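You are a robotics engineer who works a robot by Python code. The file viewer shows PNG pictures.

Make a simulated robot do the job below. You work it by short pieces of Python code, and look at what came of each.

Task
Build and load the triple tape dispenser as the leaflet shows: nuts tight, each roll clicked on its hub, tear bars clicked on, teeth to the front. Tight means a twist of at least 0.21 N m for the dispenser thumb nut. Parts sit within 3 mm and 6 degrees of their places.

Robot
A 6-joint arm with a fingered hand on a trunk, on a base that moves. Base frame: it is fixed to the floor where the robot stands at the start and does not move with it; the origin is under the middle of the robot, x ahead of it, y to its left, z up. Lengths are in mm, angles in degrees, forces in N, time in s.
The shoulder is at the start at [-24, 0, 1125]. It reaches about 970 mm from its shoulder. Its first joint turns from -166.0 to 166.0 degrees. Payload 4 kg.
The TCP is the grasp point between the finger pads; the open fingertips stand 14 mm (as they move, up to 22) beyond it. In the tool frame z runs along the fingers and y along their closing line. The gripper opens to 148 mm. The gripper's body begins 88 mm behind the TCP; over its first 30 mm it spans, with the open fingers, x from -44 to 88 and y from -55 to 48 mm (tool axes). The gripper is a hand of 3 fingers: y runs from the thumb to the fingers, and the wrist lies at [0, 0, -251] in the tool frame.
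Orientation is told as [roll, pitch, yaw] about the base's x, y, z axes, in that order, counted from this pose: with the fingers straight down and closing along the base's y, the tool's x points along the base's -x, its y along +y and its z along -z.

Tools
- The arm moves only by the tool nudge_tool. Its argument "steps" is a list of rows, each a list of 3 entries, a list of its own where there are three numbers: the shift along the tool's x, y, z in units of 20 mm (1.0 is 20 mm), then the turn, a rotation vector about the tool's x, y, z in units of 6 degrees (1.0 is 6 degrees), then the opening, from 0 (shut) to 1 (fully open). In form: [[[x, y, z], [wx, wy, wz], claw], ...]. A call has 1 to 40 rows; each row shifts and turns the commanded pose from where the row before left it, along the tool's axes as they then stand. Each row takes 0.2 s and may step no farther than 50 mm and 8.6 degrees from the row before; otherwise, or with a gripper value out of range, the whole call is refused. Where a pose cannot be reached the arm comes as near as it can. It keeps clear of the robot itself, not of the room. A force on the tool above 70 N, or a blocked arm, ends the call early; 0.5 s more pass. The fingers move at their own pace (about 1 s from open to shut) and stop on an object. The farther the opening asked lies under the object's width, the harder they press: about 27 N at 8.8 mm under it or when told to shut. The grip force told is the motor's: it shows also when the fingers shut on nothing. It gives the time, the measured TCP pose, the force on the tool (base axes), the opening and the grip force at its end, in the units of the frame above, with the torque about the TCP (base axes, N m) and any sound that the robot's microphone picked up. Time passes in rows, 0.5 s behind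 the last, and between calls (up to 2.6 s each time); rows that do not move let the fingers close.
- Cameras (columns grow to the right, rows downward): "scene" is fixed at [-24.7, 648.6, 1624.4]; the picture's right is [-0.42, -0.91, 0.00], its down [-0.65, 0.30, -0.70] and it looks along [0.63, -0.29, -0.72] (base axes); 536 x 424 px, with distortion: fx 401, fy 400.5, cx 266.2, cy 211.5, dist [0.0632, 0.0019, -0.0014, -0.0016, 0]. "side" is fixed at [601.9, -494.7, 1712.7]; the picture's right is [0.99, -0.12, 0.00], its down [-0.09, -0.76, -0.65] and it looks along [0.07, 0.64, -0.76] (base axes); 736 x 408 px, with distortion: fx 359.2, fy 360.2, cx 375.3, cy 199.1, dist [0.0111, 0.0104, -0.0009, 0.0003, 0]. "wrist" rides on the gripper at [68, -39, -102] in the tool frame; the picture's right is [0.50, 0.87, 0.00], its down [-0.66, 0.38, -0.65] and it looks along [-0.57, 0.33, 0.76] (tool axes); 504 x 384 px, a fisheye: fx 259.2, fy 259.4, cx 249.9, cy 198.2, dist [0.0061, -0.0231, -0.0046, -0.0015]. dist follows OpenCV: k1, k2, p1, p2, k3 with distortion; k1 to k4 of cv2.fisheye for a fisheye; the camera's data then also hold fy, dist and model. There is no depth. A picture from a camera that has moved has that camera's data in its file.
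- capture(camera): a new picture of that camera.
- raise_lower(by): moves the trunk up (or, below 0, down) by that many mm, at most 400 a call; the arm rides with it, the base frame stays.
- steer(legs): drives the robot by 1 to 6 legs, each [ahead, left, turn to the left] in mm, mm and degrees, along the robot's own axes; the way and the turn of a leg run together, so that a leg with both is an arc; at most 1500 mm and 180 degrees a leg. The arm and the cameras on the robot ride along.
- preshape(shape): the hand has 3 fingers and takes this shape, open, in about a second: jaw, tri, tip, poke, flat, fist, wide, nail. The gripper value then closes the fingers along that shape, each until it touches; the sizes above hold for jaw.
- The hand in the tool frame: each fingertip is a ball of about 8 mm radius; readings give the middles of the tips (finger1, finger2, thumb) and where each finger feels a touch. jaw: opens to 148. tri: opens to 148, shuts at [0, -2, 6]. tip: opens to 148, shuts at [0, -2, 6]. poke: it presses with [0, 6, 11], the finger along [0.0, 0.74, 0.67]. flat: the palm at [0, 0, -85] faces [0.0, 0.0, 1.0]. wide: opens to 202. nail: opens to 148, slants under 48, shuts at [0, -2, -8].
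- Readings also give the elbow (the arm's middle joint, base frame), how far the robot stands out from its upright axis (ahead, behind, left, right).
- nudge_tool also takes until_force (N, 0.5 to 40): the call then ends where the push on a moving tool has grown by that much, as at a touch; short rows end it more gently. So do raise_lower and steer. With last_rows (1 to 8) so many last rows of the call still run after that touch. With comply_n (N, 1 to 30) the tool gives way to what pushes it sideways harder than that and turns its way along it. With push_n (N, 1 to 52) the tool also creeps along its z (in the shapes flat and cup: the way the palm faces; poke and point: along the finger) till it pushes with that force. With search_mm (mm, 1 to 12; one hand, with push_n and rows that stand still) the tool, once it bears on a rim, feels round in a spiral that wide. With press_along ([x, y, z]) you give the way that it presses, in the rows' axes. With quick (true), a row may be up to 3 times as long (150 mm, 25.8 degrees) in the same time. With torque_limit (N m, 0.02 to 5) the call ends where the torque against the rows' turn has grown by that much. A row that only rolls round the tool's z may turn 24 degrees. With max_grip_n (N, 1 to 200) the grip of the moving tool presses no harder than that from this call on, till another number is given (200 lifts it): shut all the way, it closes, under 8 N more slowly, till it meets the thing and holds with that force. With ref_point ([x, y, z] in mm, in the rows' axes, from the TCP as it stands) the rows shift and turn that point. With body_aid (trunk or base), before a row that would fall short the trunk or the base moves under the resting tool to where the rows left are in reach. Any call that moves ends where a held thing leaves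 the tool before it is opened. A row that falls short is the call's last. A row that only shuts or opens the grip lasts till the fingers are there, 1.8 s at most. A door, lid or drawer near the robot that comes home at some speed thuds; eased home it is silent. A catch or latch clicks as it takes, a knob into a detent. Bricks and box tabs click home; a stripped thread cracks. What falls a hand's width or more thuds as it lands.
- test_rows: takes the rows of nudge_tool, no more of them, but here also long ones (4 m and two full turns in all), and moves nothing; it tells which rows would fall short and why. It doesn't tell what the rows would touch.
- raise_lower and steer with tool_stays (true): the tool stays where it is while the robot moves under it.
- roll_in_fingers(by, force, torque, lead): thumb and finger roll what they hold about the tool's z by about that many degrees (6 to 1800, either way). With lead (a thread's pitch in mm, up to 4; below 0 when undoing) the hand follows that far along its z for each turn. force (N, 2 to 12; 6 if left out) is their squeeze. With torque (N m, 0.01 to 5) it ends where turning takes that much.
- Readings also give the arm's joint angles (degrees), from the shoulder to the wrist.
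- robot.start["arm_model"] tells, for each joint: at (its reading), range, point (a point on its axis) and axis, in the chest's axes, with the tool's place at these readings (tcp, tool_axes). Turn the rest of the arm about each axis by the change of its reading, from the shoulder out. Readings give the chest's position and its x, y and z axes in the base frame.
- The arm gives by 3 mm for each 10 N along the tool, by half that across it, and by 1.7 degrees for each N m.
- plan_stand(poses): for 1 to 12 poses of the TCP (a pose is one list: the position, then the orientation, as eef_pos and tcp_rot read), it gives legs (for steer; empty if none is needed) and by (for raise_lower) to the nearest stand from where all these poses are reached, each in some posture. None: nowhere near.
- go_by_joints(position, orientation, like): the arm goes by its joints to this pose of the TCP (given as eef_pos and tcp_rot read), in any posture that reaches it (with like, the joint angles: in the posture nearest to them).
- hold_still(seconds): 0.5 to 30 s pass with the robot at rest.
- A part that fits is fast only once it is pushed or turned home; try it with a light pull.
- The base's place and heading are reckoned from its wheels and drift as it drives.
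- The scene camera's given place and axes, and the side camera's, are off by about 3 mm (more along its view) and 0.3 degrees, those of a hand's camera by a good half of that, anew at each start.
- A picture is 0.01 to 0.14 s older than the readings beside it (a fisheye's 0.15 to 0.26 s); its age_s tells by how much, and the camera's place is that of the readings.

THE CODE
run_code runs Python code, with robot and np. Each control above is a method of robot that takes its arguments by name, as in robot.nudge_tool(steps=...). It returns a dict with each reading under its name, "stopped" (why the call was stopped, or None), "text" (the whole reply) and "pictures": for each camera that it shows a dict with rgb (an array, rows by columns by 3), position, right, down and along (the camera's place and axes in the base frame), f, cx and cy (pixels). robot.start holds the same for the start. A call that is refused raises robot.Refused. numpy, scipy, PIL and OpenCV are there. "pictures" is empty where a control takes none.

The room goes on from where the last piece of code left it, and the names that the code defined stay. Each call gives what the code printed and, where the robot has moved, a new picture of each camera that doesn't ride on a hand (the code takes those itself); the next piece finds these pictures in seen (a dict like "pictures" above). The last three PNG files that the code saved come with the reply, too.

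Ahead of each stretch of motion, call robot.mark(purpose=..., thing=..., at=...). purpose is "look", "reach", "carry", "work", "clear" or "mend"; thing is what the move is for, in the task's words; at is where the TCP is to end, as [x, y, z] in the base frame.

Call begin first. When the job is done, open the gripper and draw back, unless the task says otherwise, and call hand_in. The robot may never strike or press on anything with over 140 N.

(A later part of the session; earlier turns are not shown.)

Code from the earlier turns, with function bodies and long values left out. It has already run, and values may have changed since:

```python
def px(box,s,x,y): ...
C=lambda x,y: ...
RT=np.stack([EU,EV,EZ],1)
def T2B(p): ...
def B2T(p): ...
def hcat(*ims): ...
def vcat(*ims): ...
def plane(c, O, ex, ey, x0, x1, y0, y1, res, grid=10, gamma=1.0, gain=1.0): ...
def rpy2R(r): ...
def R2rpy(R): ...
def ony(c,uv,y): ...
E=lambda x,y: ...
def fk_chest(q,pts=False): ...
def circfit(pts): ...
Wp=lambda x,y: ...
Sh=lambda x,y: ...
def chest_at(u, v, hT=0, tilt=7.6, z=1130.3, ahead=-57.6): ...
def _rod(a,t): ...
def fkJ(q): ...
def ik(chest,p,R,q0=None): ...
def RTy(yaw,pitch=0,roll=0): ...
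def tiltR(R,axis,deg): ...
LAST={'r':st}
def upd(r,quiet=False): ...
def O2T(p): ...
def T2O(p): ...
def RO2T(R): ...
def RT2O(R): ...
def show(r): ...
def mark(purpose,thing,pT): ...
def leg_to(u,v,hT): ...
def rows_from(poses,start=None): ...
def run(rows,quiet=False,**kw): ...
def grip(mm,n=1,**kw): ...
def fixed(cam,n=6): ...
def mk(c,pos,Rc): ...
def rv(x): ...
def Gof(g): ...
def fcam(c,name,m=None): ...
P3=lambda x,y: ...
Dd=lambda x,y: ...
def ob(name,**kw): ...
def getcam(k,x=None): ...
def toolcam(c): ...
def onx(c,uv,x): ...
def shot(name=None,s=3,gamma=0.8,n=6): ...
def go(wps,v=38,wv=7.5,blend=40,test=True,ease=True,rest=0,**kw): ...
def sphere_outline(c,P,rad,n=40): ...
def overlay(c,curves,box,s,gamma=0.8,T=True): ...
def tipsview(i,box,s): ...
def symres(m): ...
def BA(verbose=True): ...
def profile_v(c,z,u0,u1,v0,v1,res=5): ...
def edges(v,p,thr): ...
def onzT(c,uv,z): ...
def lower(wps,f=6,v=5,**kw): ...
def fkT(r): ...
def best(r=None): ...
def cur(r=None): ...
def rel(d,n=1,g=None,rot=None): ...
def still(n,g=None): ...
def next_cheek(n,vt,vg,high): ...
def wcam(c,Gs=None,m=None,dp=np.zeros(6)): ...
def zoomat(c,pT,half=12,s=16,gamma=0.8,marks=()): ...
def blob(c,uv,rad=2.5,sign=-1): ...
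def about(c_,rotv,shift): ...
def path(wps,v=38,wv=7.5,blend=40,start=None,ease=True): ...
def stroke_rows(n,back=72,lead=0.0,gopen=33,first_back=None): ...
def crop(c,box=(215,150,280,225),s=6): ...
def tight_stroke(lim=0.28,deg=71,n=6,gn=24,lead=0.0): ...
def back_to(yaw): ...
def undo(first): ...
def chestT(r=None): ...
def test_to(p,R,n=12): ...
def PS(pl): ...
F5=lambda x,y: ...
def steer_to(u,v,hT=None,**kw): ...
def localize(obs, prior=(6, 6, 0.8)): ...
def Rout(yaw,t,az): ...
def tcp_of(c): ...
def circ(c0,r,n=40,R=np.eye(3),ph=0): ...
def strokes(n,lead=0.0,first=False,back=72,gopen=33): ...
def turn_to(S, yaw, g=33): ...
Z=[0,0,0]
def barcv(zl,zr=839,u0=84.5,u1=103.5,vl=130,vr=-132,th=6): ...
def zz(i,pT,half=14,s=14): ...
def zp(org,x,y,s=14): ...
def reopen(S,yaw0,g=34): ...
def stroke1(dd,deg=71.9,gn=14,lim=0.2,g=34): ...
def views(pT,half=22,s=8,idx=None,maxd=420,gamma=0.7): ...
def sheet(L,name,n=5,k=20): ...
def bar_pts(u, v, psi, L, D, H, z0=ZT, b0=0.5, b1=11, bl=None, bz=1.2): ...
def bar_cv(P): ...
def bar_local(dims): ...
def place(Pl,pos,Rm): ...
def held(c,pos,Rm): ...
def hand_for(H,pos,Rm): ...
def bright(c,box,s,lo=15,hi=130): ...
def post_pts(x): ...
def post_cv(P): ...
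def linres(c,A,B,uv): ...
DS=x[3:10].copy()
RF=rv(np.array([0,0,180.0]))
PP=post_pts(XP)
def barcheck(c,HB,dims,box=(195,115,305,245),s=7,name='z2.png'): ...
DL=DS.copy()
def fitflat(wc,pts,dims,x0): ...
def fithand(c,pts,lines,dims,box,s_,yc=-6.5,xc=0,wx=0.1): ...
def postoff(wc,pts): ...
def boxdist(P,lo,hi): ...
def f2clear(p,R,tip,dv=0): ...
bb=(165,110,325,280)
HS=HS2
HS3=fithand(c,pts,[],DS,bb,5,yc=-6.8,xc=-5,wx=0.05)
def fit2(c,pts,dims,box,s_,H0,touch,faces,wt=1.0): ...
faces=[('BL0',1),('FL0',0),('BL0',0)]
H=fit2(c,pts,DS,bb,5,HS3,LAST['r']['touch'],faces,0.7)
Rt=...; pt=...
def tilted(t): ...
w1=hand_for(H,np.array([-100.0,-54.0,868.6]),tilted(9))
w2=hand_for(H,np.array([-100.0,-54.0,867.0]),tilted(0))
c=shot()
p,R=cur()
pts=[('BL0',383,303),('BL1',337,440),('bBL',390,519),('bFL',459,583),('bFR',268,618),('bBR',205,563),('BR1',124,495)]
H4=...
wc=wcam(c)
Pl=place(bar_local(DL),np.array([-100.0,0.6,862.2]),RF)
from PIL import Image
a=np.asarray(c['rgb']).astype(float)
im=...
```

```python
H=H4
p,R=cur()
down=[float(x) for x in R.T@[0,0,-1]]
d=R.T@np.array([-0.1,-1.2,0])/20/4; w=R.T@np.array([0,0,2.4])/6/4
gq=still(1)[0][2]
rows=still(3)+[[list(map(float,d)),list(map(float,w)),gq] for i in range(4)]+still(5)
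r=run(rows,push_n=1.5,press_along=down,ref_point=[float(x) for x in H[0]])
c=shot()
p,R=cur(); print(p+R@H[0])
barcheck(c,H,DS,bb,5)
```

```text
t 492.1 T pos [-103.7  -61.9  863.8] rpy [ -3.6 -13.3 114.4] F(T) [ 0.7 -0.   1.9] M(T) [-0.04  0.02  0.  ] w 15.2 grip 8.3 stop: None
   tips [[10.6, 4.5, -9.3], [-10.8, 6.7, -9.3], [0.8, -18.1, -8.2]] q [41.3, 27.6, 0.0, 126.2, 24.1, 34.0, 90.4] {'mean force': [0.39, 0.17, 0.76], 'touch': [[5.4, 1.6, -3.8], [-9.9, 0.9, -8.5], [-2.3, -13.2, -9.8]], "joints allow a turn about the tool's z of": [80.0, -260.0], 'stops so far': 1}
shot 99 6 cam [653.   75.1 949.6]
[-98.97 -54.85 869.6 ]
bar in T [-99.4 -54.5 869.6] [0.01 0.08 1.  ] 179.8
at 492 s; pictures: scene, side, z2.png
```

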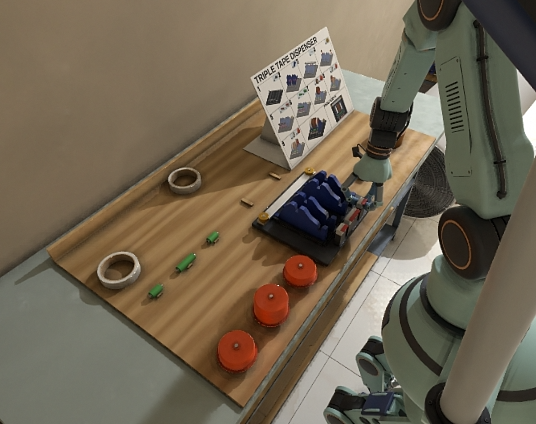

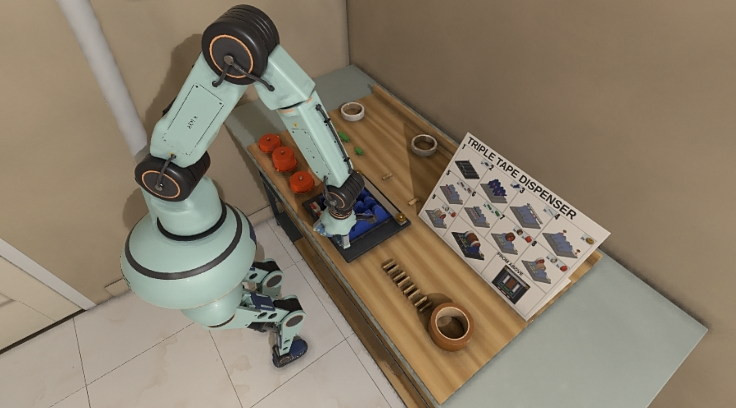

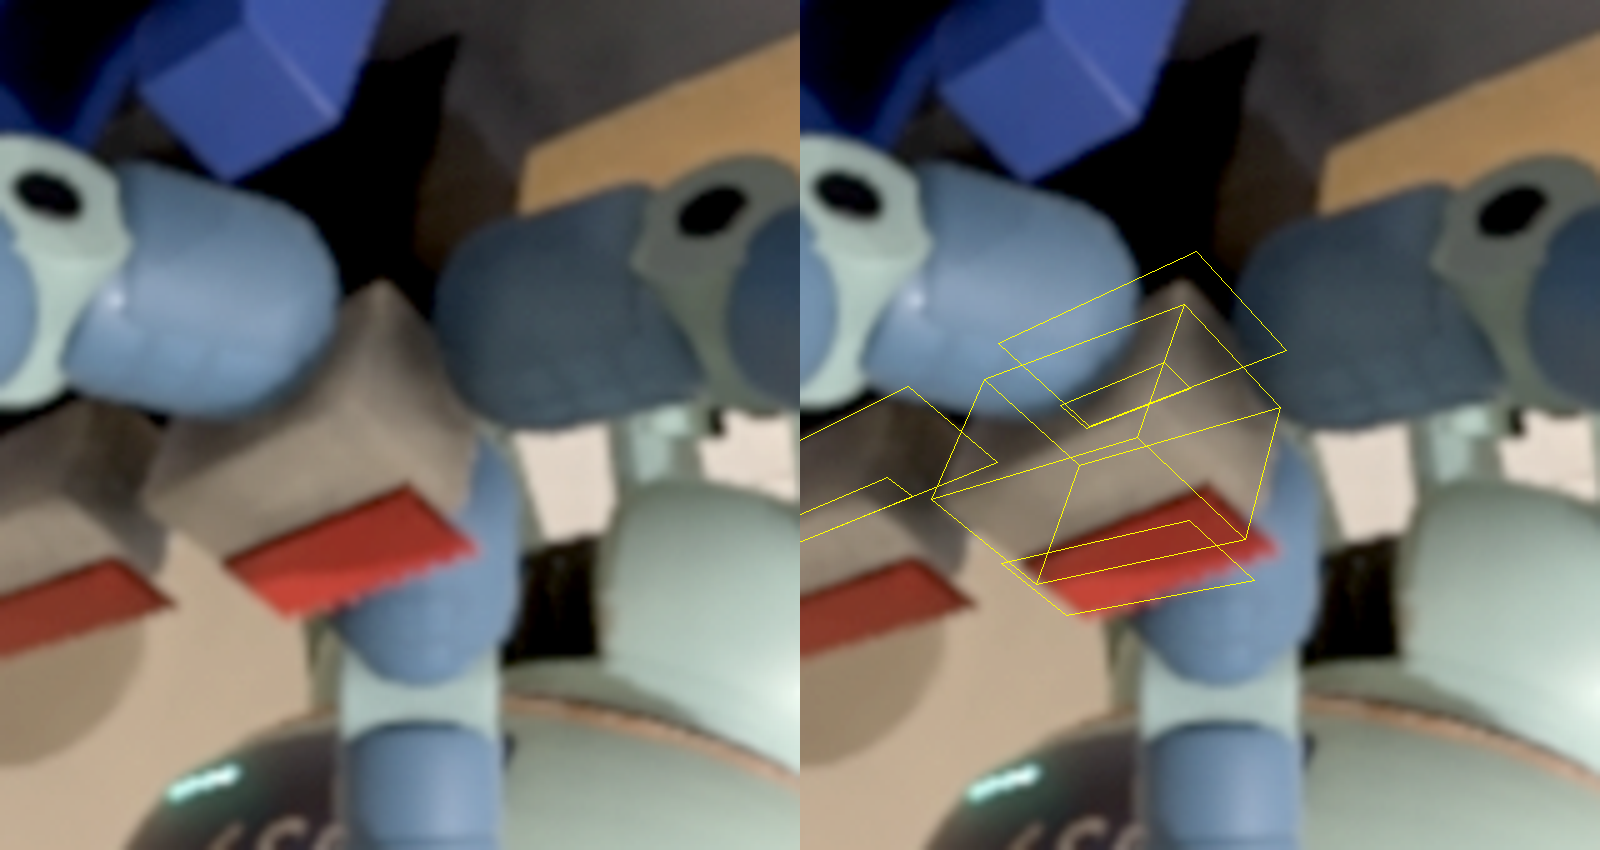

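```python
pts=[('BL0',381,279),('bBL',408,485),('bFL',481,551),('bFR',287,619),('bBR',223,566),('BR1',140,497)]
for wt in [0.01,0.7]:
    H5=fit2(c,pts,DS,bb,5,H,LAST['r']['touch'],faces,wt); print(p+R@H5[0],R2rpy(R@H5[1]))
wc=wcam(c)
for k,xy in [('bBL',(113,557)),('bFL',(177,606))]:
    print(k,Pl[k].round(1),onzT(wc,px(bb,5,*xy),Pl[k][2]).round(1))
Pb=place(bar_local(DS),np.array([-100.0,-53.4,868]),RF)
for z in [866,867,868,869,870]:
    print(z,[ (k,(onzT(wc,px(bb,5,a,b),Pb[k][2]+z-868)-Pb[k])[:2].round(1)) for k,a,b in pts])
barcheck(c,H5,DS,bb,5)
a=np.asarray(c['rgb']).astype(float)
im=Image.fromarray((255*np.clip(a/160,0,1)**0.5).astype('uint8')).crop((185,130,295,240)).resize((990,990),Image.BICUBIC); im.save('z3.png')
```

```text
[-4.2 -7.6 -4.3  0.2 -6.2 -3.5] [ 0.7 -0.4 -0.1  0.2 -0.5 -0.3  0.3 -0.1 -0.9 -0.2  0.6  0.9 -0.   0.   0. ]
[-98.24 -56.19 869.46] [-178.35    1.96    3.63]
[-5.6 -7.  -2.9  0.3 -7.3 -2.9] [ 0.8  0.4 -0.  -0.1 -0.8 -0.6  0.1 -0.1 -0.8 -0.2  1.   0.9 -0.1  1.   0.5]
[-99.44 -54.77 868.34] [-177.33    2.46    3.13]
bBL [-101.8  -23.5  878.9] [-102.1  -23.1  878.9]
bFL [-111.5  -23.5  878.9] [-112.4  -23.   878.9]
866 [('BL0', array([0.3, 0.6])), ('bBL', array([-0.2, -0.1])), ('bFL', array([-1.4, -0.3])), ('bFR', array([-3.6,  2.2])), ('bBR', array([-2.9,  1.8])), ('BR1', array([-1.2,  2.1]))]
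867 [('BL0', array([ 1. , -0.1])), ('bBL', array([ 0.7, -1. ])), ('bFL', array([-0.3, -1.3])), ('bFR', array([-2.4,  0.8])), ('bBR', array([-1.9,  0.4])), ('BR1', array([-0.4,  0.7]))]
868 [('BL0', array([ 1.6, -0.9])), ('bBL', array([ 1.7, -2. ])), ('bFL', array([ 0.8, -2.2])), ('bFR', array([-1.3, -0.5])), ('bBR', array([-0.9, -0.9])), ('BR1', array([ 0.4, -0.6]))]
869 [('BL0', array([ 2.3, -1.6])), ('bBL', array([ 2.7, -2.9])), ('bFL', array([ 1.9, -3.2])), ('bFR', array([-0.1, -1.9])), ('bBR', array([ 0.1, -2.3])), ('BR1', array([ 1.2, -1.9]))]
870 [('BL0', array([ 2.9, -2.4])), ('bBL', array([ 3.6, -3.9])), ('bFL', array([ 3. , -4.1])), ('bFR', array([ 1. , -3.2])), ('bBR', array([ 1.1, -3.6])), ('BR1', array([ 2. , -3.3]))]
bar in T [-99.8 -54.4 868.3] [ 0.04 -0.04  1.  ] -176.8
at 492 s; pictures: z2.png, z3.png
```

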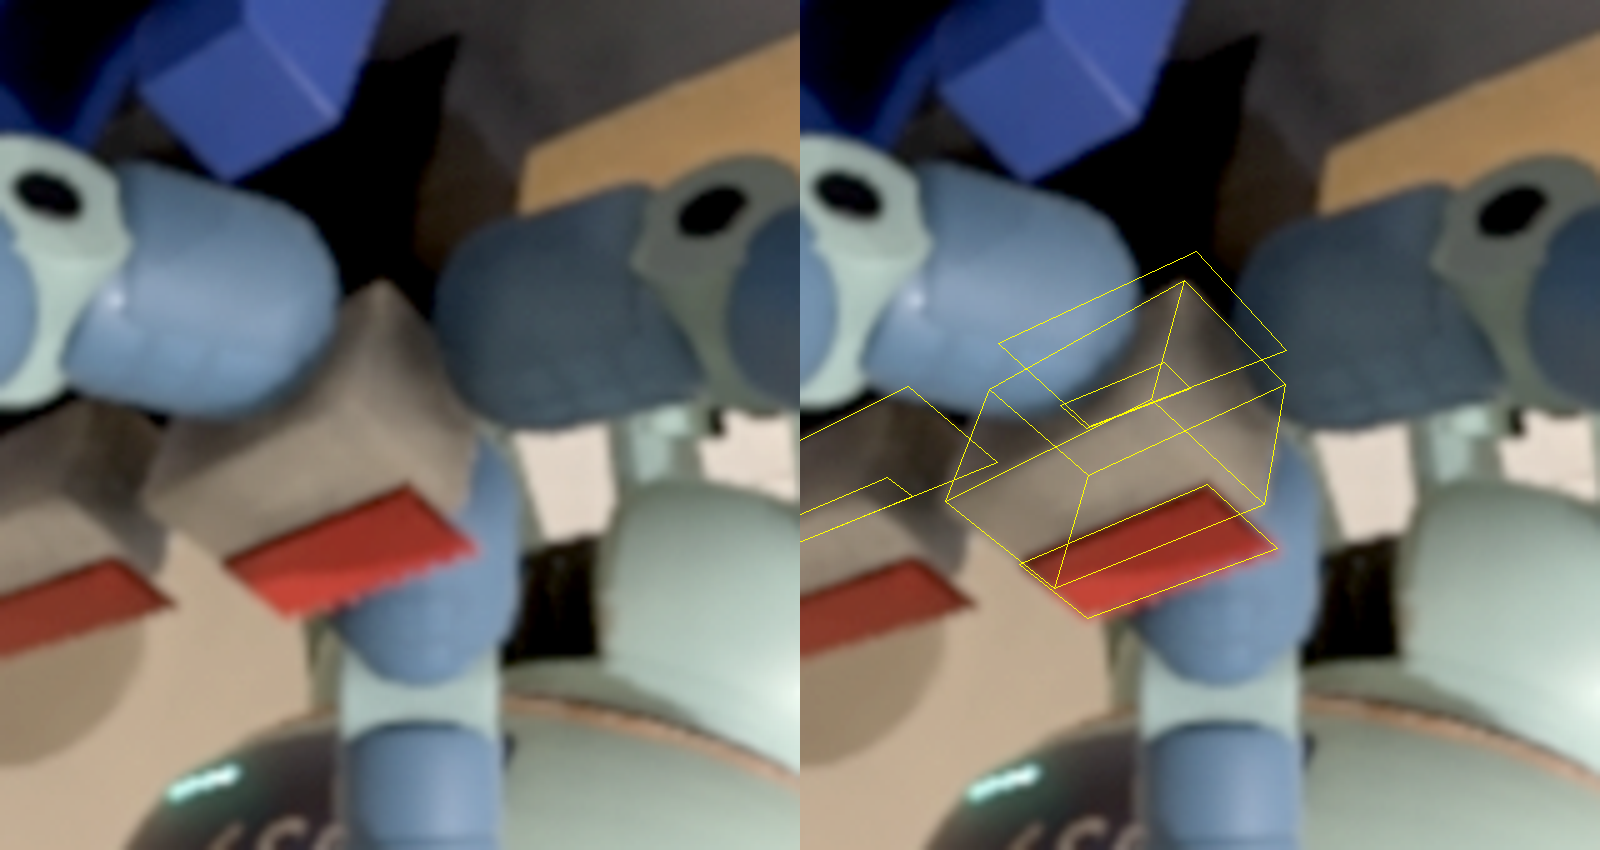

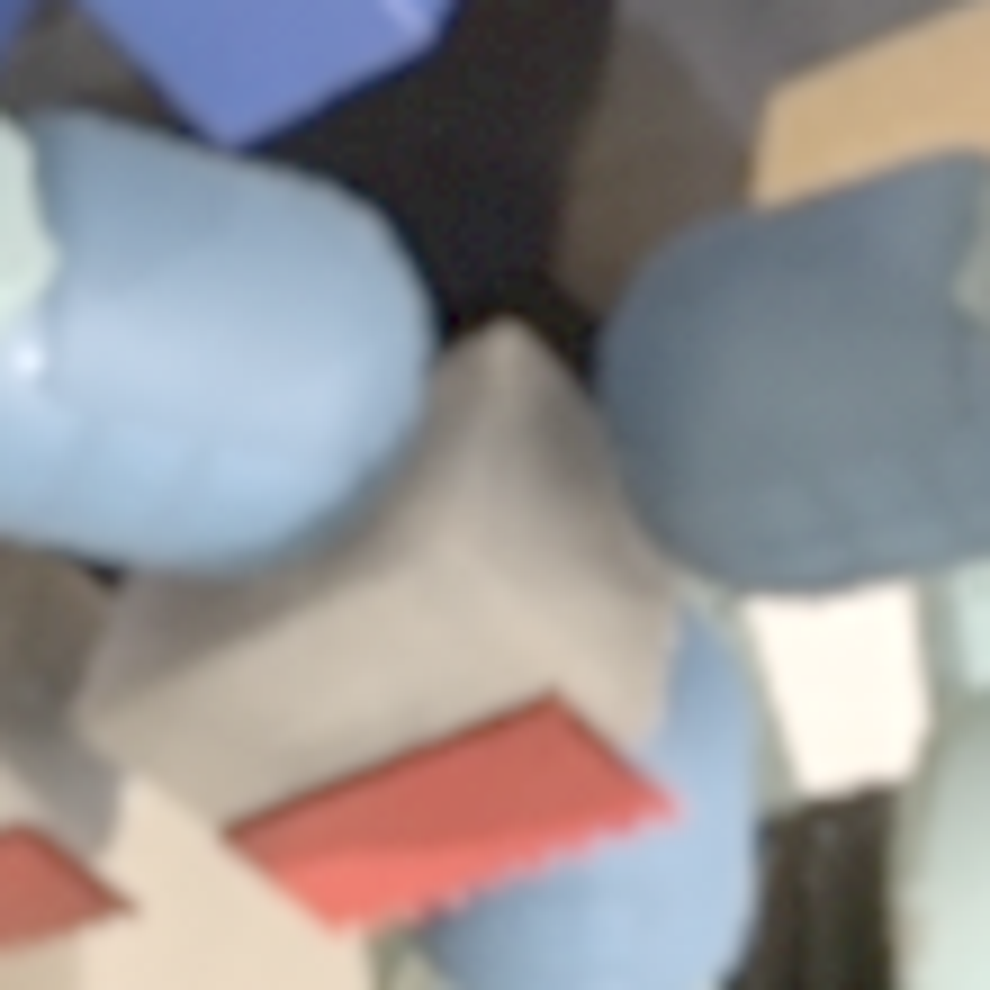

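```python
H=H5
p,R=cur()
down=[float(x) for x in R.T@[0,0,-1]]
d=R.T@np.array([-0.4,0.5,0])/20/3; w=R.T@np.array([1.5*-1,-1.5,-2.6])/6/3
rows=[[list(map(float,d)),list(map(float,w)),gq] for i in range(3)]+still(7)
mark('work','right short tear bar',p-[0,0,6])
r=run(rows,push_n=4,press_along=down,ref_point=[float(x) for x in H[0]])
c=shot()
p,R=cur(); print(p+R@H[0])
barcheck(c,H,DS,bb,5)
```

```text
t 494.5 T pos [-104.5  -62.   860.5] rpy [ -4.2 -11.4 112. ] F(T) [ 2.1 -2.   3.8] M(T) [-0.03  0.01  0.01] w 16.3 grip 12.5 stop: None
   tips [[10.1, 4.7, -11.0], [-11.3, 5.1, -9.6], [0.8, -18.1, -8.2]] q [41.6, 27.0, 0.0, 128.4, 27.5, 30.5, 89.3] {'mean force': [1.68, -0.41, 3.02], 'touch': [[4.9, 0.8, -5.5], [-8.5, 1.0, -8.6], [-1.5, -13.0, -9.2]], "joints allow a turn about the tool's z of": [80.0, -260.0], 'stops so far': 1}
shot 100 6 cam [649.7  70.5 951.3]
[-100.09  -54.94  864.89]
bar in T [-100.2  -55.   865.3] [ 0.02 -0.02  1.  ] -179.6
at 495 s; pictures: scene, side, z2.png
```

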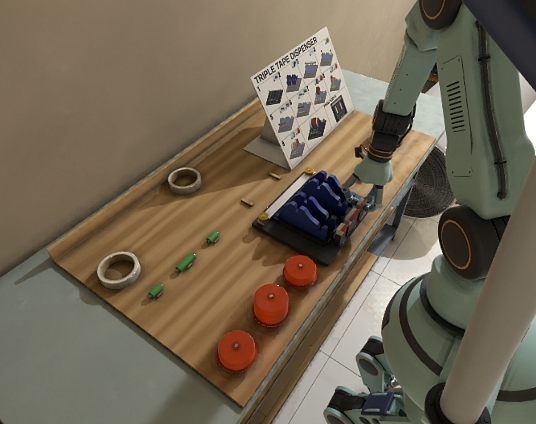

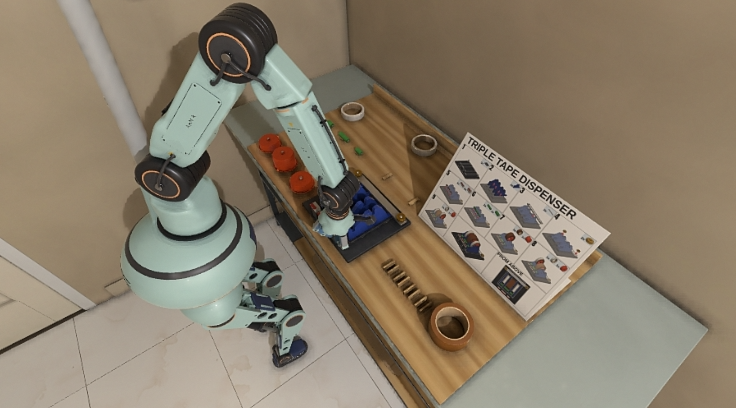

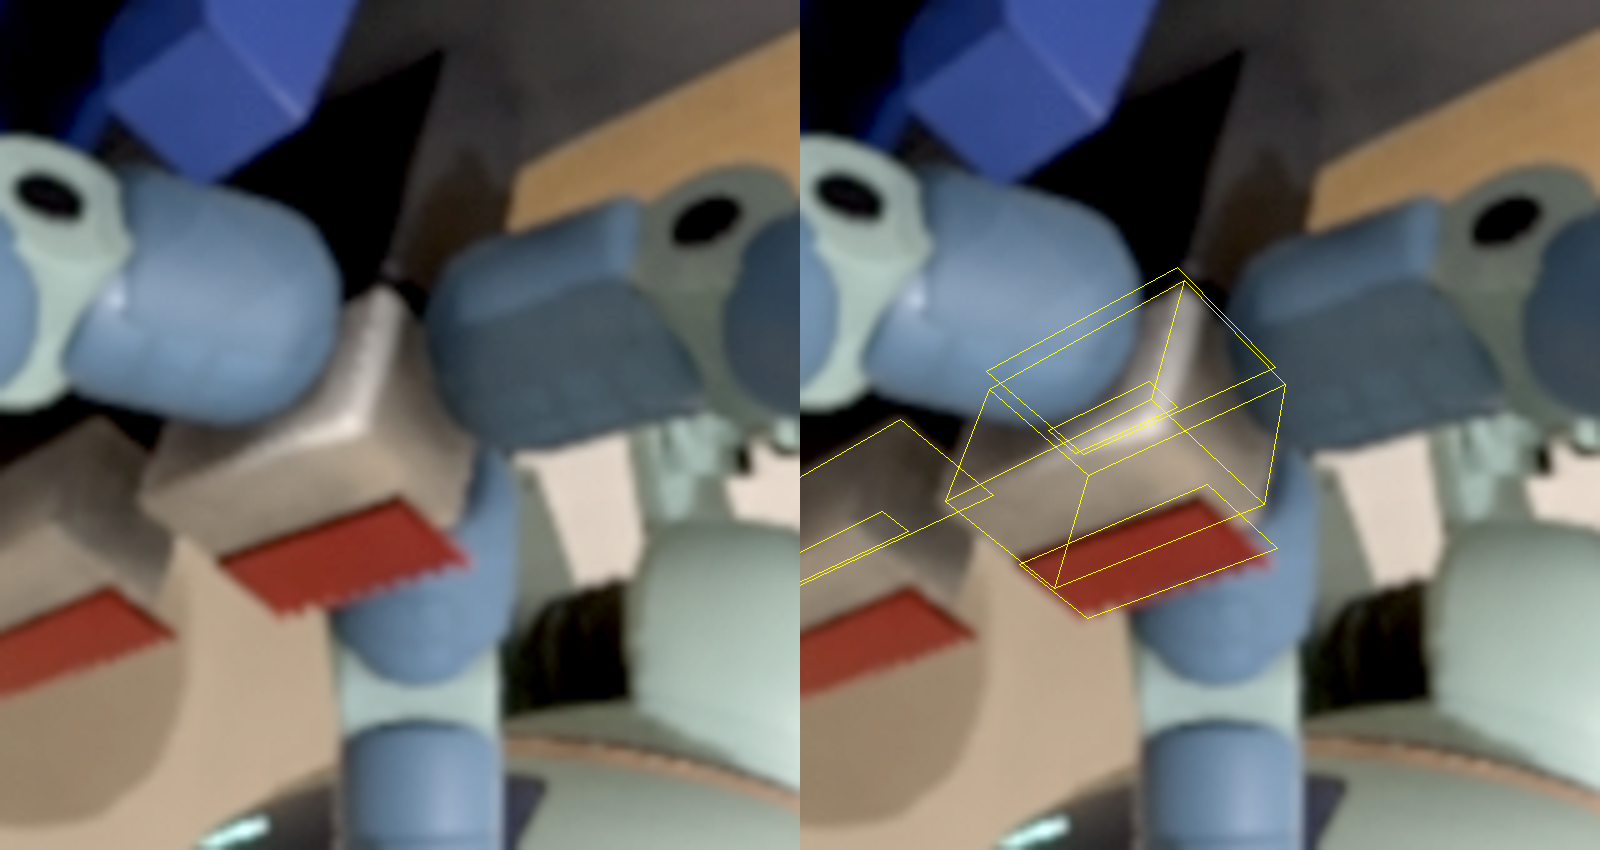

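```python
p,R=cur()
down=[float(x) for x in R.T@[0,0,-1]]
d=R.T@np.array([0.5,0,0])/20
r=run([[list(map(float,d)),Z,gq]]+still(7),push_n=12,press_along=down)
c=shot()
p,R=cur(); print(p+R@H[0])
barcheck(c,H,DS,bb,5)
```

```text
t 496.3 T pos [-104.3  -61.9  860.4] rpy [ -4.4 -11.2 112. ] F(T) [ 0.4 -1.9 10.7] M(T) [-0.04 -0.07  0.  ] w 16.9 grip 12.2 stop: None
   tips [[8.6, 5.3, -10.5], [-11.3, 5.1, -9.6], [-0.7, -18.3, -10.1]] q [41.6, 27.1, 0.0, 128.3, 27.7, 30.4, 89.0] {'mean force': [1.47, -1.09, 10.57], 'touch': [[5.1, 1.4, -6.2], [-8.3, 1.0, -9.5], [-2.3, -13.2, -9.0]], "joints allow a turn about the tool's z of": [80.0, -260.0], 'stops so far': 1}
shot 101 6 cam [649.1  70.8 949.9]
[-99.9  -54.84 864.86]
bar in T [-100.   -54.8  864.8] [ 0.01 -0.02  1.  ] -179.6
at 496 s; pictures: scene, side, z2.png
```

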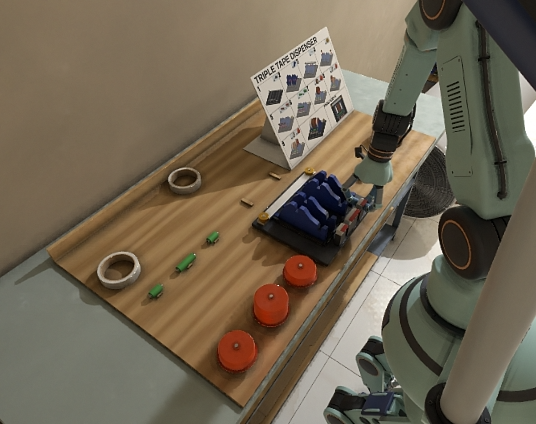

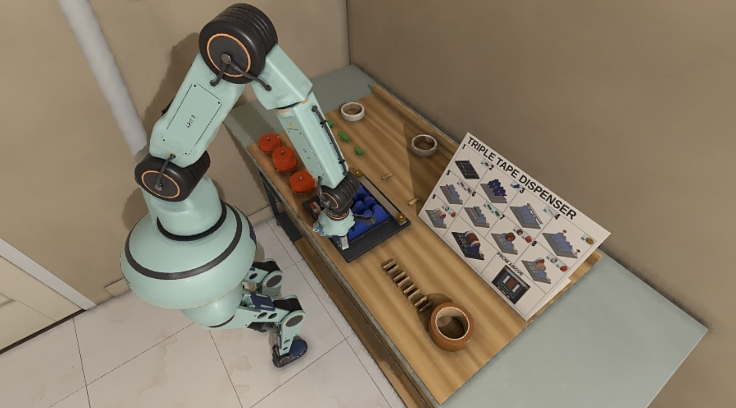

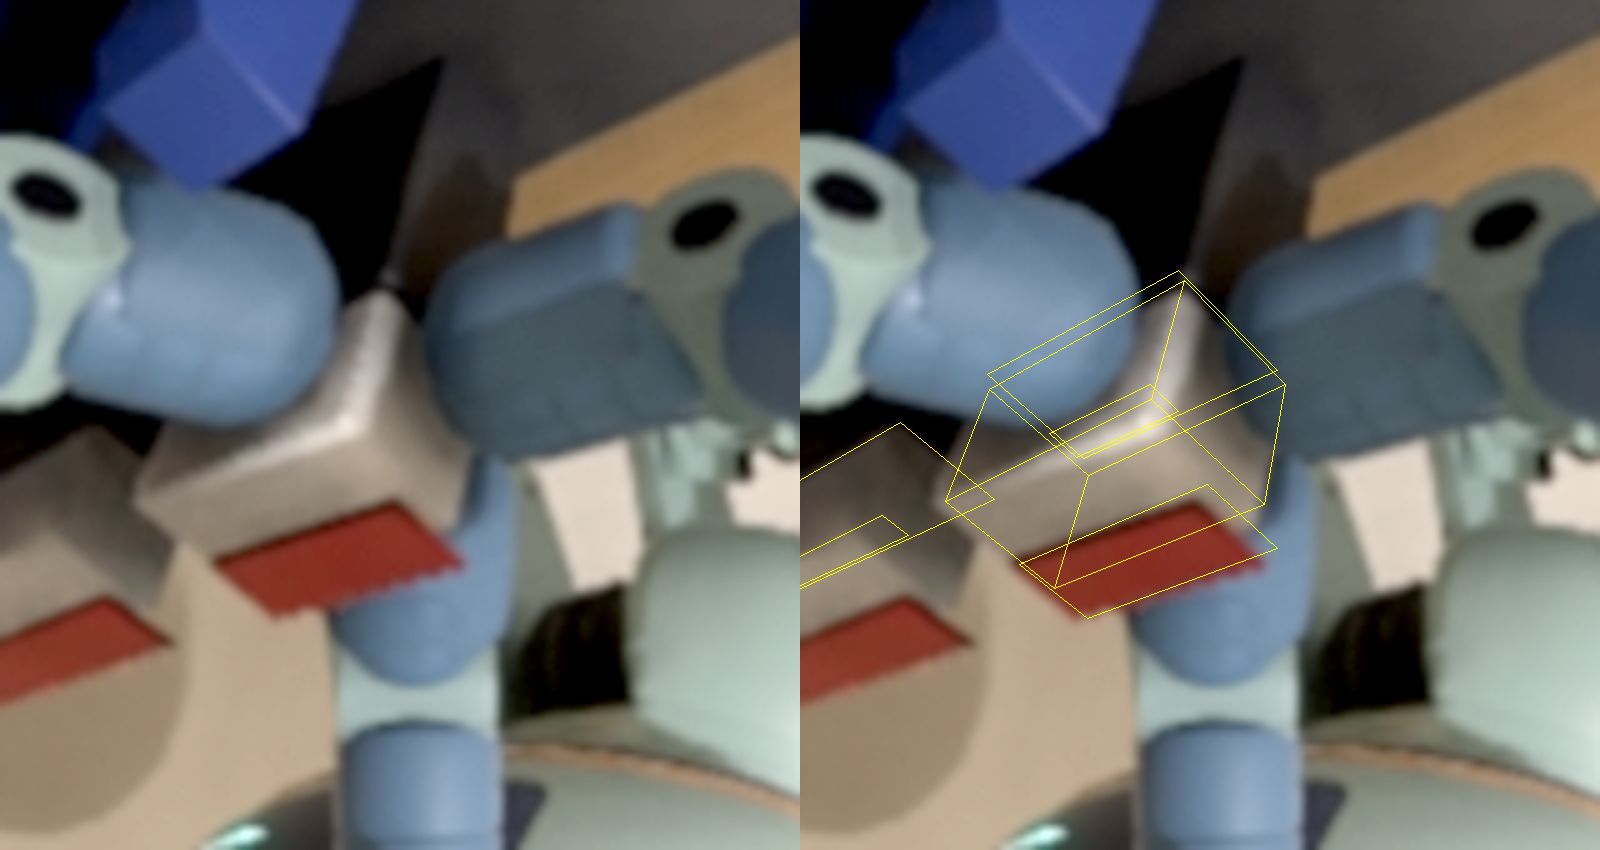

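```python
Hg=(np.array([-3.4,-7.5,-0.3]),rv(np.array([0,0,0.]))@HS[1])
Rt=RTy(102,0,0)
print(R2rpy(Rt))
pt=np.array([-100.2,-53.8,865.0])-Rt@Hg[0]
print(pt)
mark('mend','right short tear bar',pt)
p,R=cur()
r=run(rel([0,0,2.5],2,g=32)+still(2,32))
r=go([(pt,Rt,32)],v=3,wv=4,rest=3)
c=shot()
p,R=cur()
Hn=(R.T@(np.array([-100.2,-53.8,865.0])-p),R.T@RF)
barcheck(c,Hn,DS,bb,5)
```

```text
[  0.   0. 102.]
[-106.83  -58.69  864.7 ]
t 497.5 T pos [-103.6  -62.1  857.9] rpy [ -4.3 -11.3 112. ] F(T) [-0.4 -0.  -0.1] M(T) [-0.    0.01 -0.01] w 33.1 grip 0.0 stop: None
   tips [[21.2, 11.7, -8.2], [-21.0, 12.0, -8.6], [-0.4, -24.5, -8.6]] q [41.5, 27.5, 0.0, 128.1, 27.7, 30.3, 89.1] {'mean force': [-0.29, 0.02, 0.4], "joints allow a turn about the tool's z of": [80.0, -260.0], 'stops so far': 1}
t 499.4 T pos [-107.   -58.7  865.9] rpy [ -0.   -0.1 102.1] F(T) [ 0.3 -0.1 -0.2] M(T) [-0.02  0.01  0.02] w 33.1 grip 0.0 stop: None
   tips [[21.2, 11.7, -8.2], [-21.0, 12.0, -8.6], [-0.4, -24.5, -8.6]] q [35.5, 22.1, 0.0, 135.3, 15.2, 17.1, 115.9] {'mean force': [0.1, 0.06, 0.23], "joints allow a turn about the tool's z of": [60.0, -290.0], 'stops so far': 1}
shot 102 6 cam [633.2  76.6 966.8]
bar in T [-100.3  -54.   864.8] [0. 0. 1.] 179.9
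at 499 s; pictures: scene, side, z2.png
```

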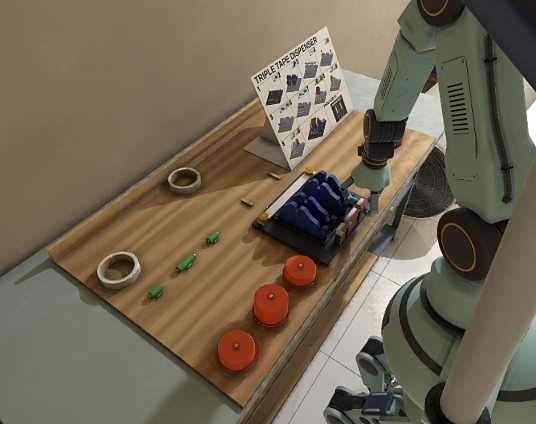

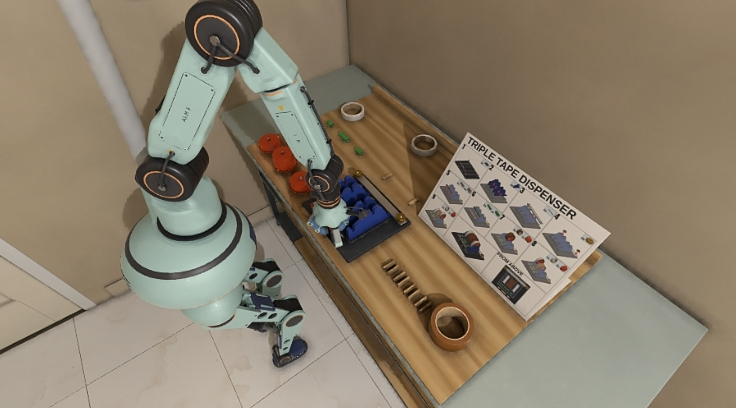

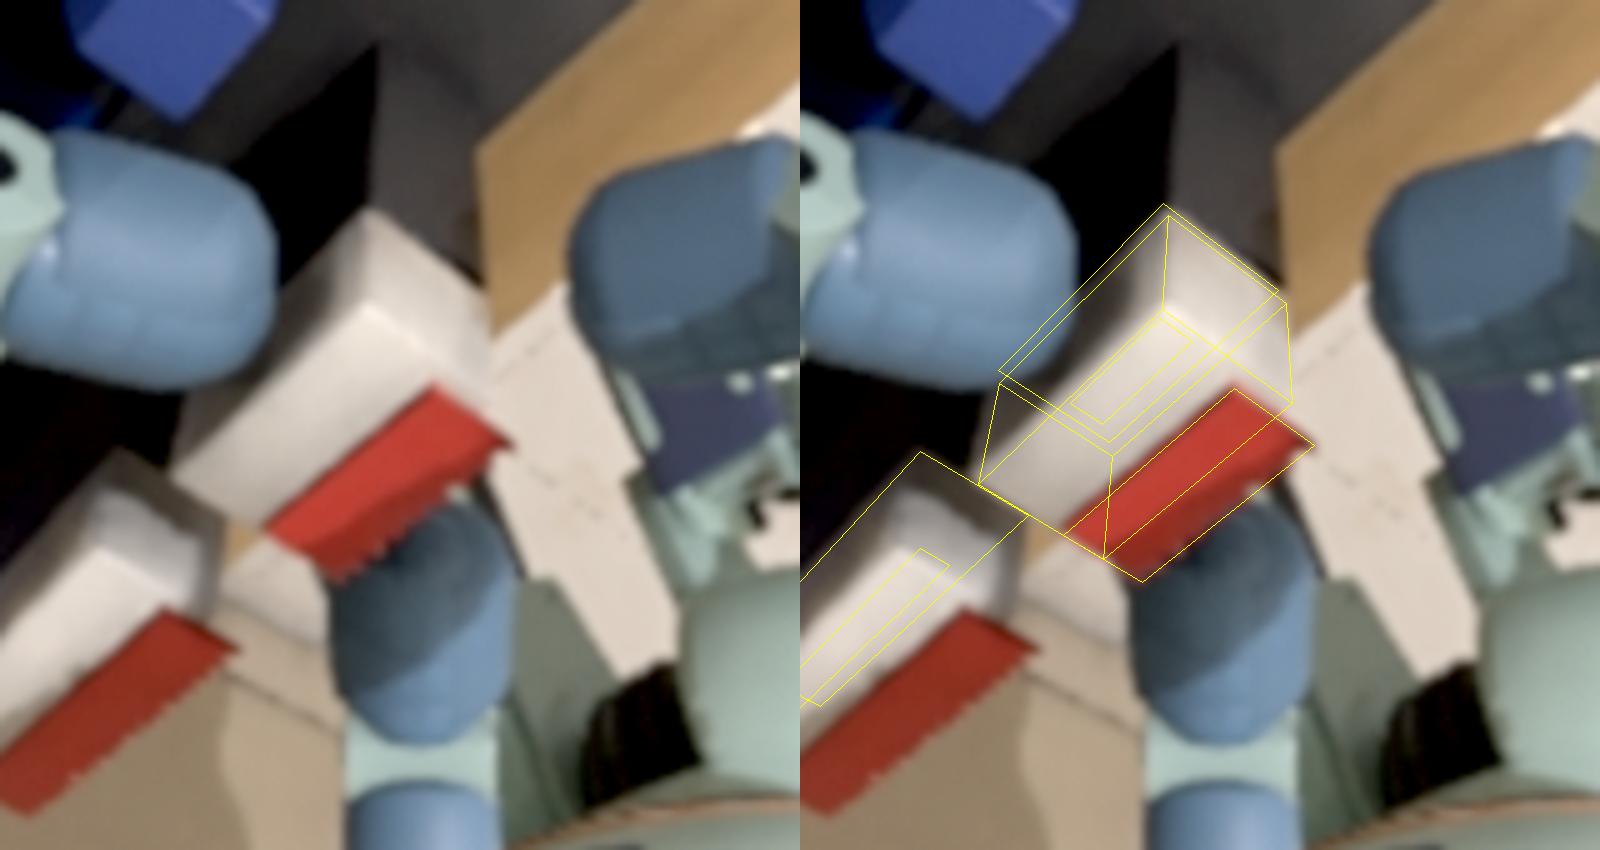

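```python
mark('work','right short tear bar',p-[0,0,3])
r=run(rel([0,0,-0.8],1)+still(1,0)+still(2,0),max_grip_n=14)
p,R=cur(); down=[float(x) for x in R.T@[0,0,-1]]
r=run(still(7),push_n=13,press_along=down)
c=shot()
p,R=cur()
Hn=(R.T@(np.array([-100.2,-53.8,862.2])-p),R.T@RF)
barcheck(c,Hn,DS,bb,5)
```

```text
t 501.3 T pos [-107.   -59.3  863.9] rpy [ -0.   -0.1 102.1] F(T) [ 0.1 -0.5  0.5] M(T) [-0.03  0.02  0.01] w 17.1 grip 9.6 stop: None
   tips [[10.9, 7.3, -8.4], [-7.8, 6.4, -8.9], [0.3, -20.8, -9.0]] q [35.5, 22.4, 0.0, 135.3, 15.4, 16.8, 115.6] {'mean force': [-0.17, -0.94, 0.4], 'touch': [[7.0, 3.3, -9.3], [-7.2, -0.1, -7.4], [-2.5, -15.1, -8.0]], "joints allow a turn about the tool's z of": [60.0, -290.0], 'stops so far': 1}
t 502.9 T pos [-106.9  -58.8  859.4] rpy [ -0.3   0.2 102.1] F(T) [-1.9 -3.1 16.3] M(T) [ 0.07 -0.08 -0.04] w 17.3 grip 14.2 stop: None
   tips [[11.3, 7.2, -10.5], [-7.1, 6.1, -10.9], [-0.1, -20.8, -10.1]] q [35.5, 23.0, 0.0, 135.4, 17.0, 15.8, 113.9] {'mean force': [0.97, -1.92, 9.62], 'touch': [[6.1, 3.4, -8.6], [-5.8, 0.5, -6.2], [-2.6, -15.0, -7.6]], "joints allow a turn about the tool's z of": [60.0, -290.0], 'heard': 'snap', 'stops so far': 1}
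shot 103 6 cam [633.1  75.  963.2]
bar in T [-100.3  -54.3  862.6] [-0. -0.  1.] 180.0
at 503 s; pictures: scene, side, z2.png
```

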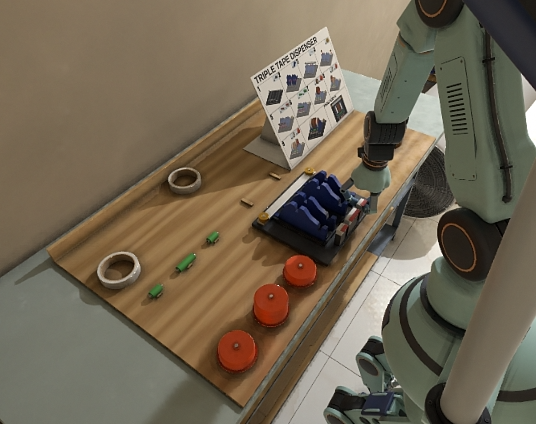

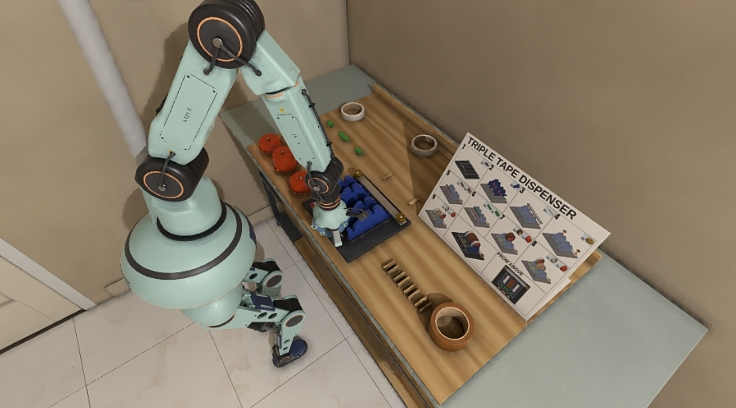

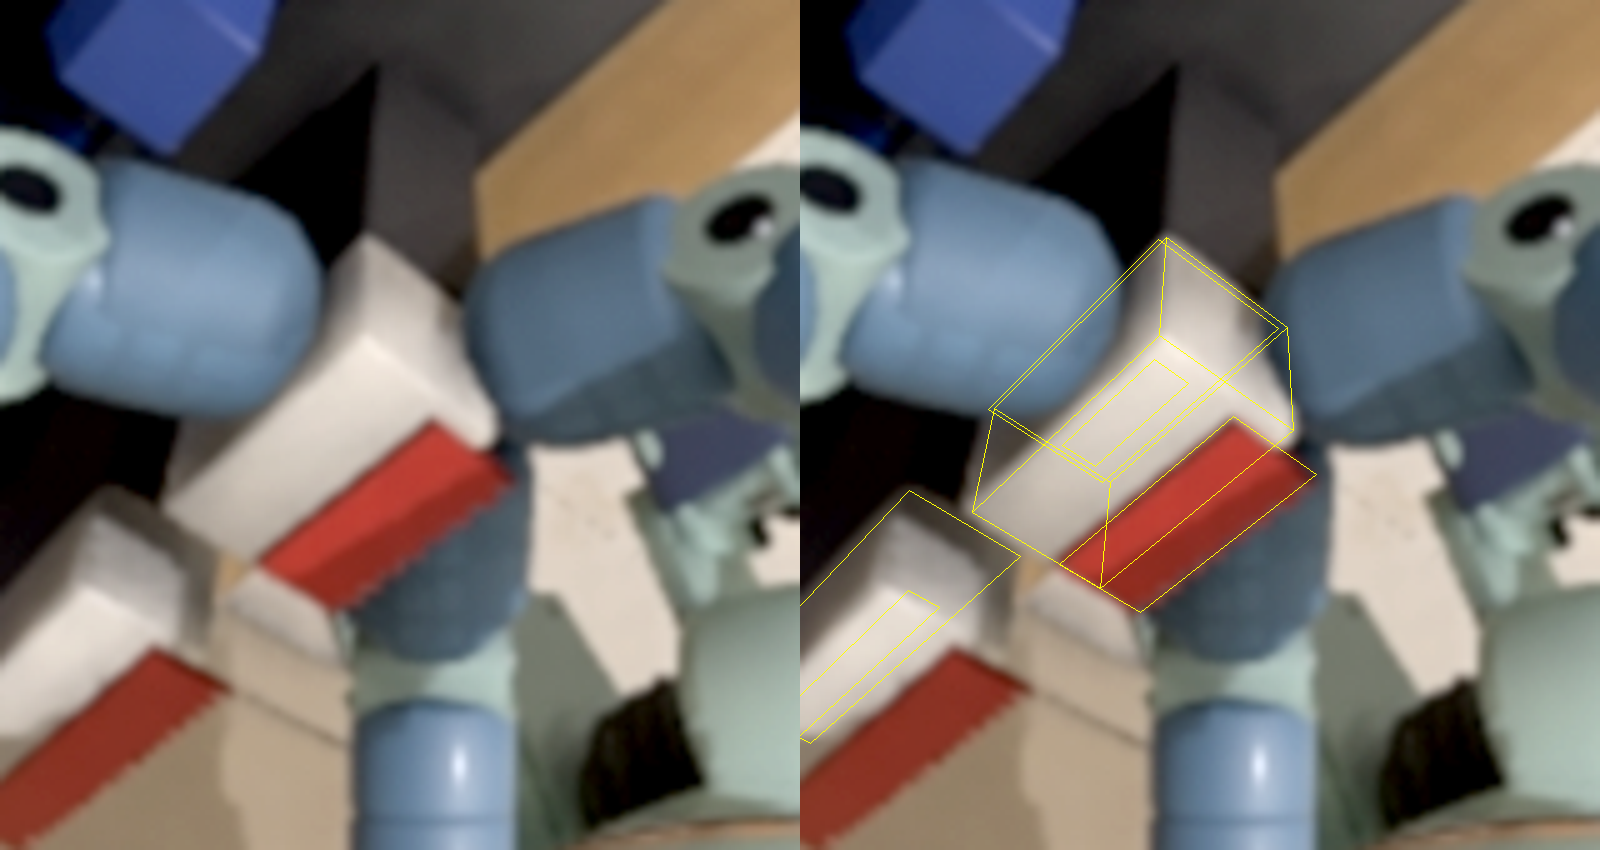

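```python
r=run(rel([0,0,8.0],4)+still(2))
F=RT.T@np.array(r['mean force']) if 'mean force' in r else None
print(F)
if r.get('heard') is None and F[2]>-4.2:
    r=run(rel([0,0,min(2.5,(5.2+F[2])/2.2)],2)+still(3))
```

```text
t 504.3 T pos [-107.4  -59.3  862.8] rpy [  0.1  -0.3 102.2] F(T) [-2.  -2.2  0.7] M(T) [-0.03 -0.01  0.01] w 15.4 grip 13.5 stop: None
   tips [[11.2, 7.0, -8.3], [-7.3, 5.9, -9.2], [0.4, -19.2, -8.9]] q [35.5, 22.5, 0.0, 135.3, 15.7, 16.6, 115.2] {'mean force': [-0.89, -3.18, -0.07], 'touch': [[7.1, 2.4, -9.3], [-5.6, 0.1, -7.8], [-0.8, -14.7, -9.0]], "joints allow a turn about the tool's z of": [60.0, -290.0], 'heard': 'pop', 'stops so far': 1}
[-2.35 -2.32 -0.07]
at 504 s; pictures: scene, side
```

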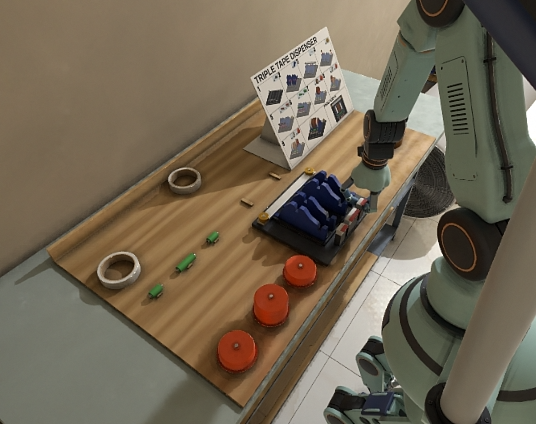

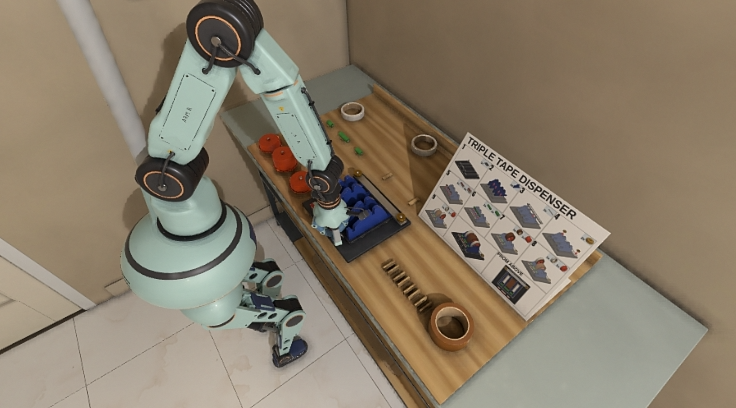

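```python
c=shot()
p,R=cur()
for z in [864]:
    Hn=(R.T@(np.array([-100.2,-53.8,z])-p),R.T@RF)
    barcheck(c,Hn,DS,bb,5)
print(robot.start['text'][:1500])
```

```text
shot 104 6 cam [632.2  76.9 965.4]
bar in T [-100.2  -53.7  864.2] [-0.01  0.01  1.  ] 180.0
time: 0.0
eef_pos: [443.1, 52.3, 1099.6]
tcp_rot: [0.0, 0.1, 0.0]
wrist_force: [0.2, -0.3, -0.1]
torque: [-0.02, 0.01, -0.02]
gripper_width: 148.0
finger_force: 0.1
shape: jaw
fingertips: [[71.3, 41.5, 5.7], [-70.6, 41.2, 6.7], [0.2, -82.1, 6.5]]
joint angles: [-6.9, 9.5, 0.0, 99.8, -1.0, 63.2, -82.7]
elbow: [120.4, 11.9, 1473.0]
trunk travel left (down, up): [-275.0, 42.0]
robot x, y, heading: [2.6, -3.4, -0.1]
stands out: [527.0, 278.0, 334.0, 260.0]
chest position: [-55.0, 0.1, 1130.3]
chest axes: [[0.9912, 0.0, -0.1322], [0.0, 1.0, 0.0], [0.1322, 0.0, 0.9912]]
at 504 s; pictures: z2.png
```

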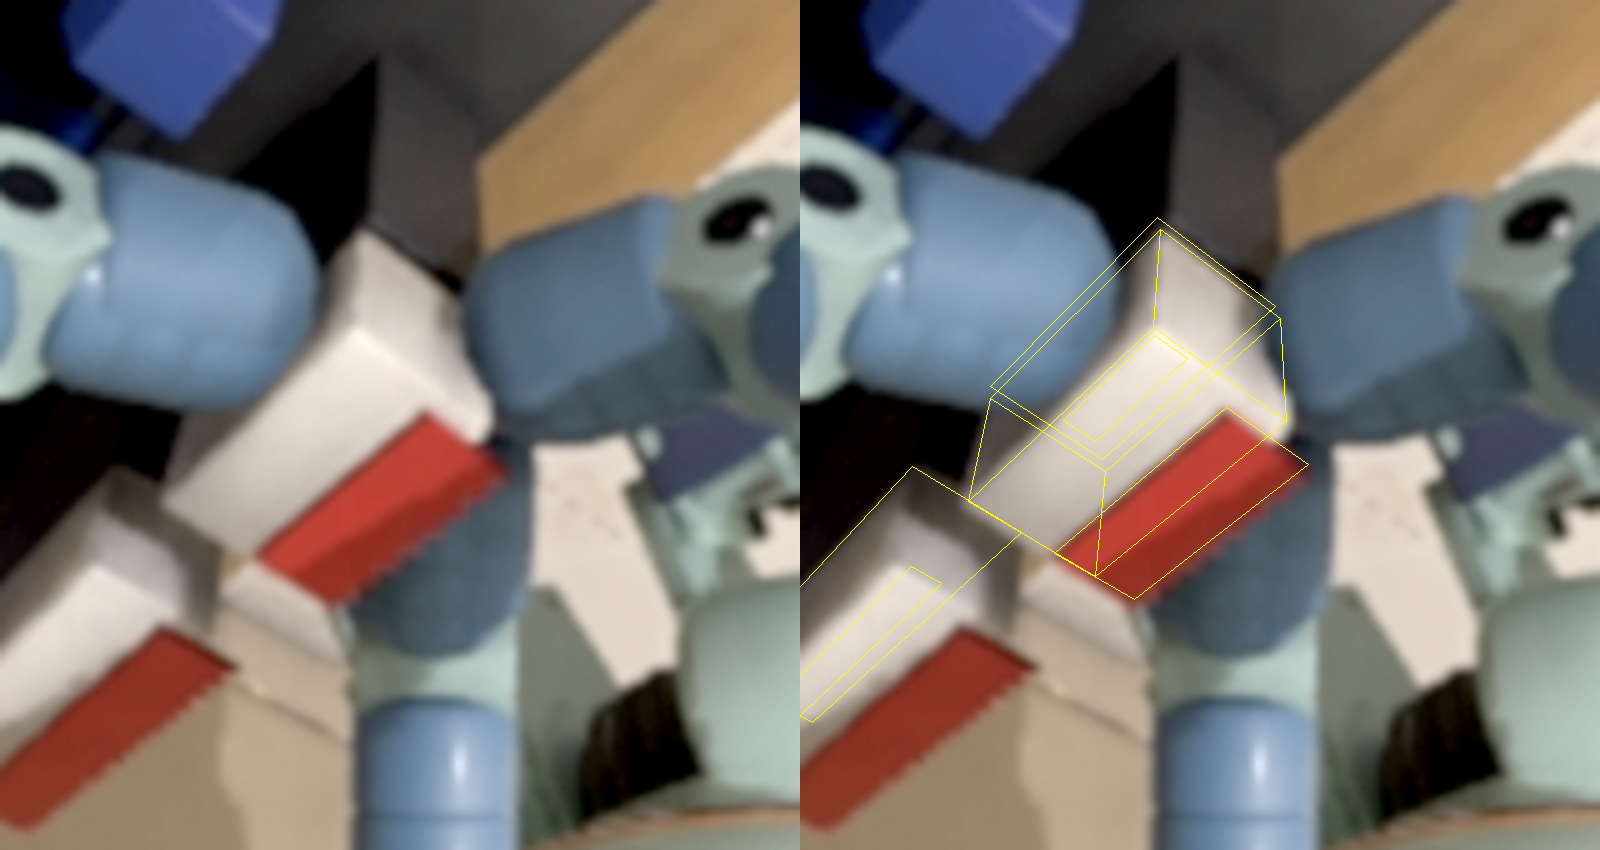

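```python
mark('mend','right short tear bar',p+[-0.7,-0.7,4])
r=run(rel([-0.7,-0.7,4.3],3)+still(2),max_grip_n=18)
c=shot()
p,R=cur()
Hn=(R.T@(np.array([-100.2,-53.8,868.5])-p),R.T@RF)
barcheck(c,Hn,DS,bb,5)
```

```text
t 505.4 T pos [-107.3  -59.8  868. ] rpy [  0.    0.1 102. ] F(T) [ 0.  -0.6  0. ] M(T) [-0.02 -0.01 -0.01] w 15.3 grip 12.4 stop: None
   tips [[10.1, 5.5, -9.8], [-7.6, 4.6, -7.5], [0.4, -19.2, -8.9]] q [35.7, 21.7, 0.0, 135.4, 15.2, 17.2, 115.6] {'mean force': [0.28, 0.33, 0.02], 'touch': [[6.0, 4.5, -8.7], [-6.0, -0.6, -8.9], [-1.3, -14.6, -9.0]], "joints allow a turn about the tool's z of": [60.0, -290.0], 'stops so far': 1}
shot 105 6 cam [632.3  75.8 969. ]
bar in T [-100.4  -53.8  868.3] [-0. -0.  1.] -179.9
at 505 s; pictures: scene, side, z2.png
```

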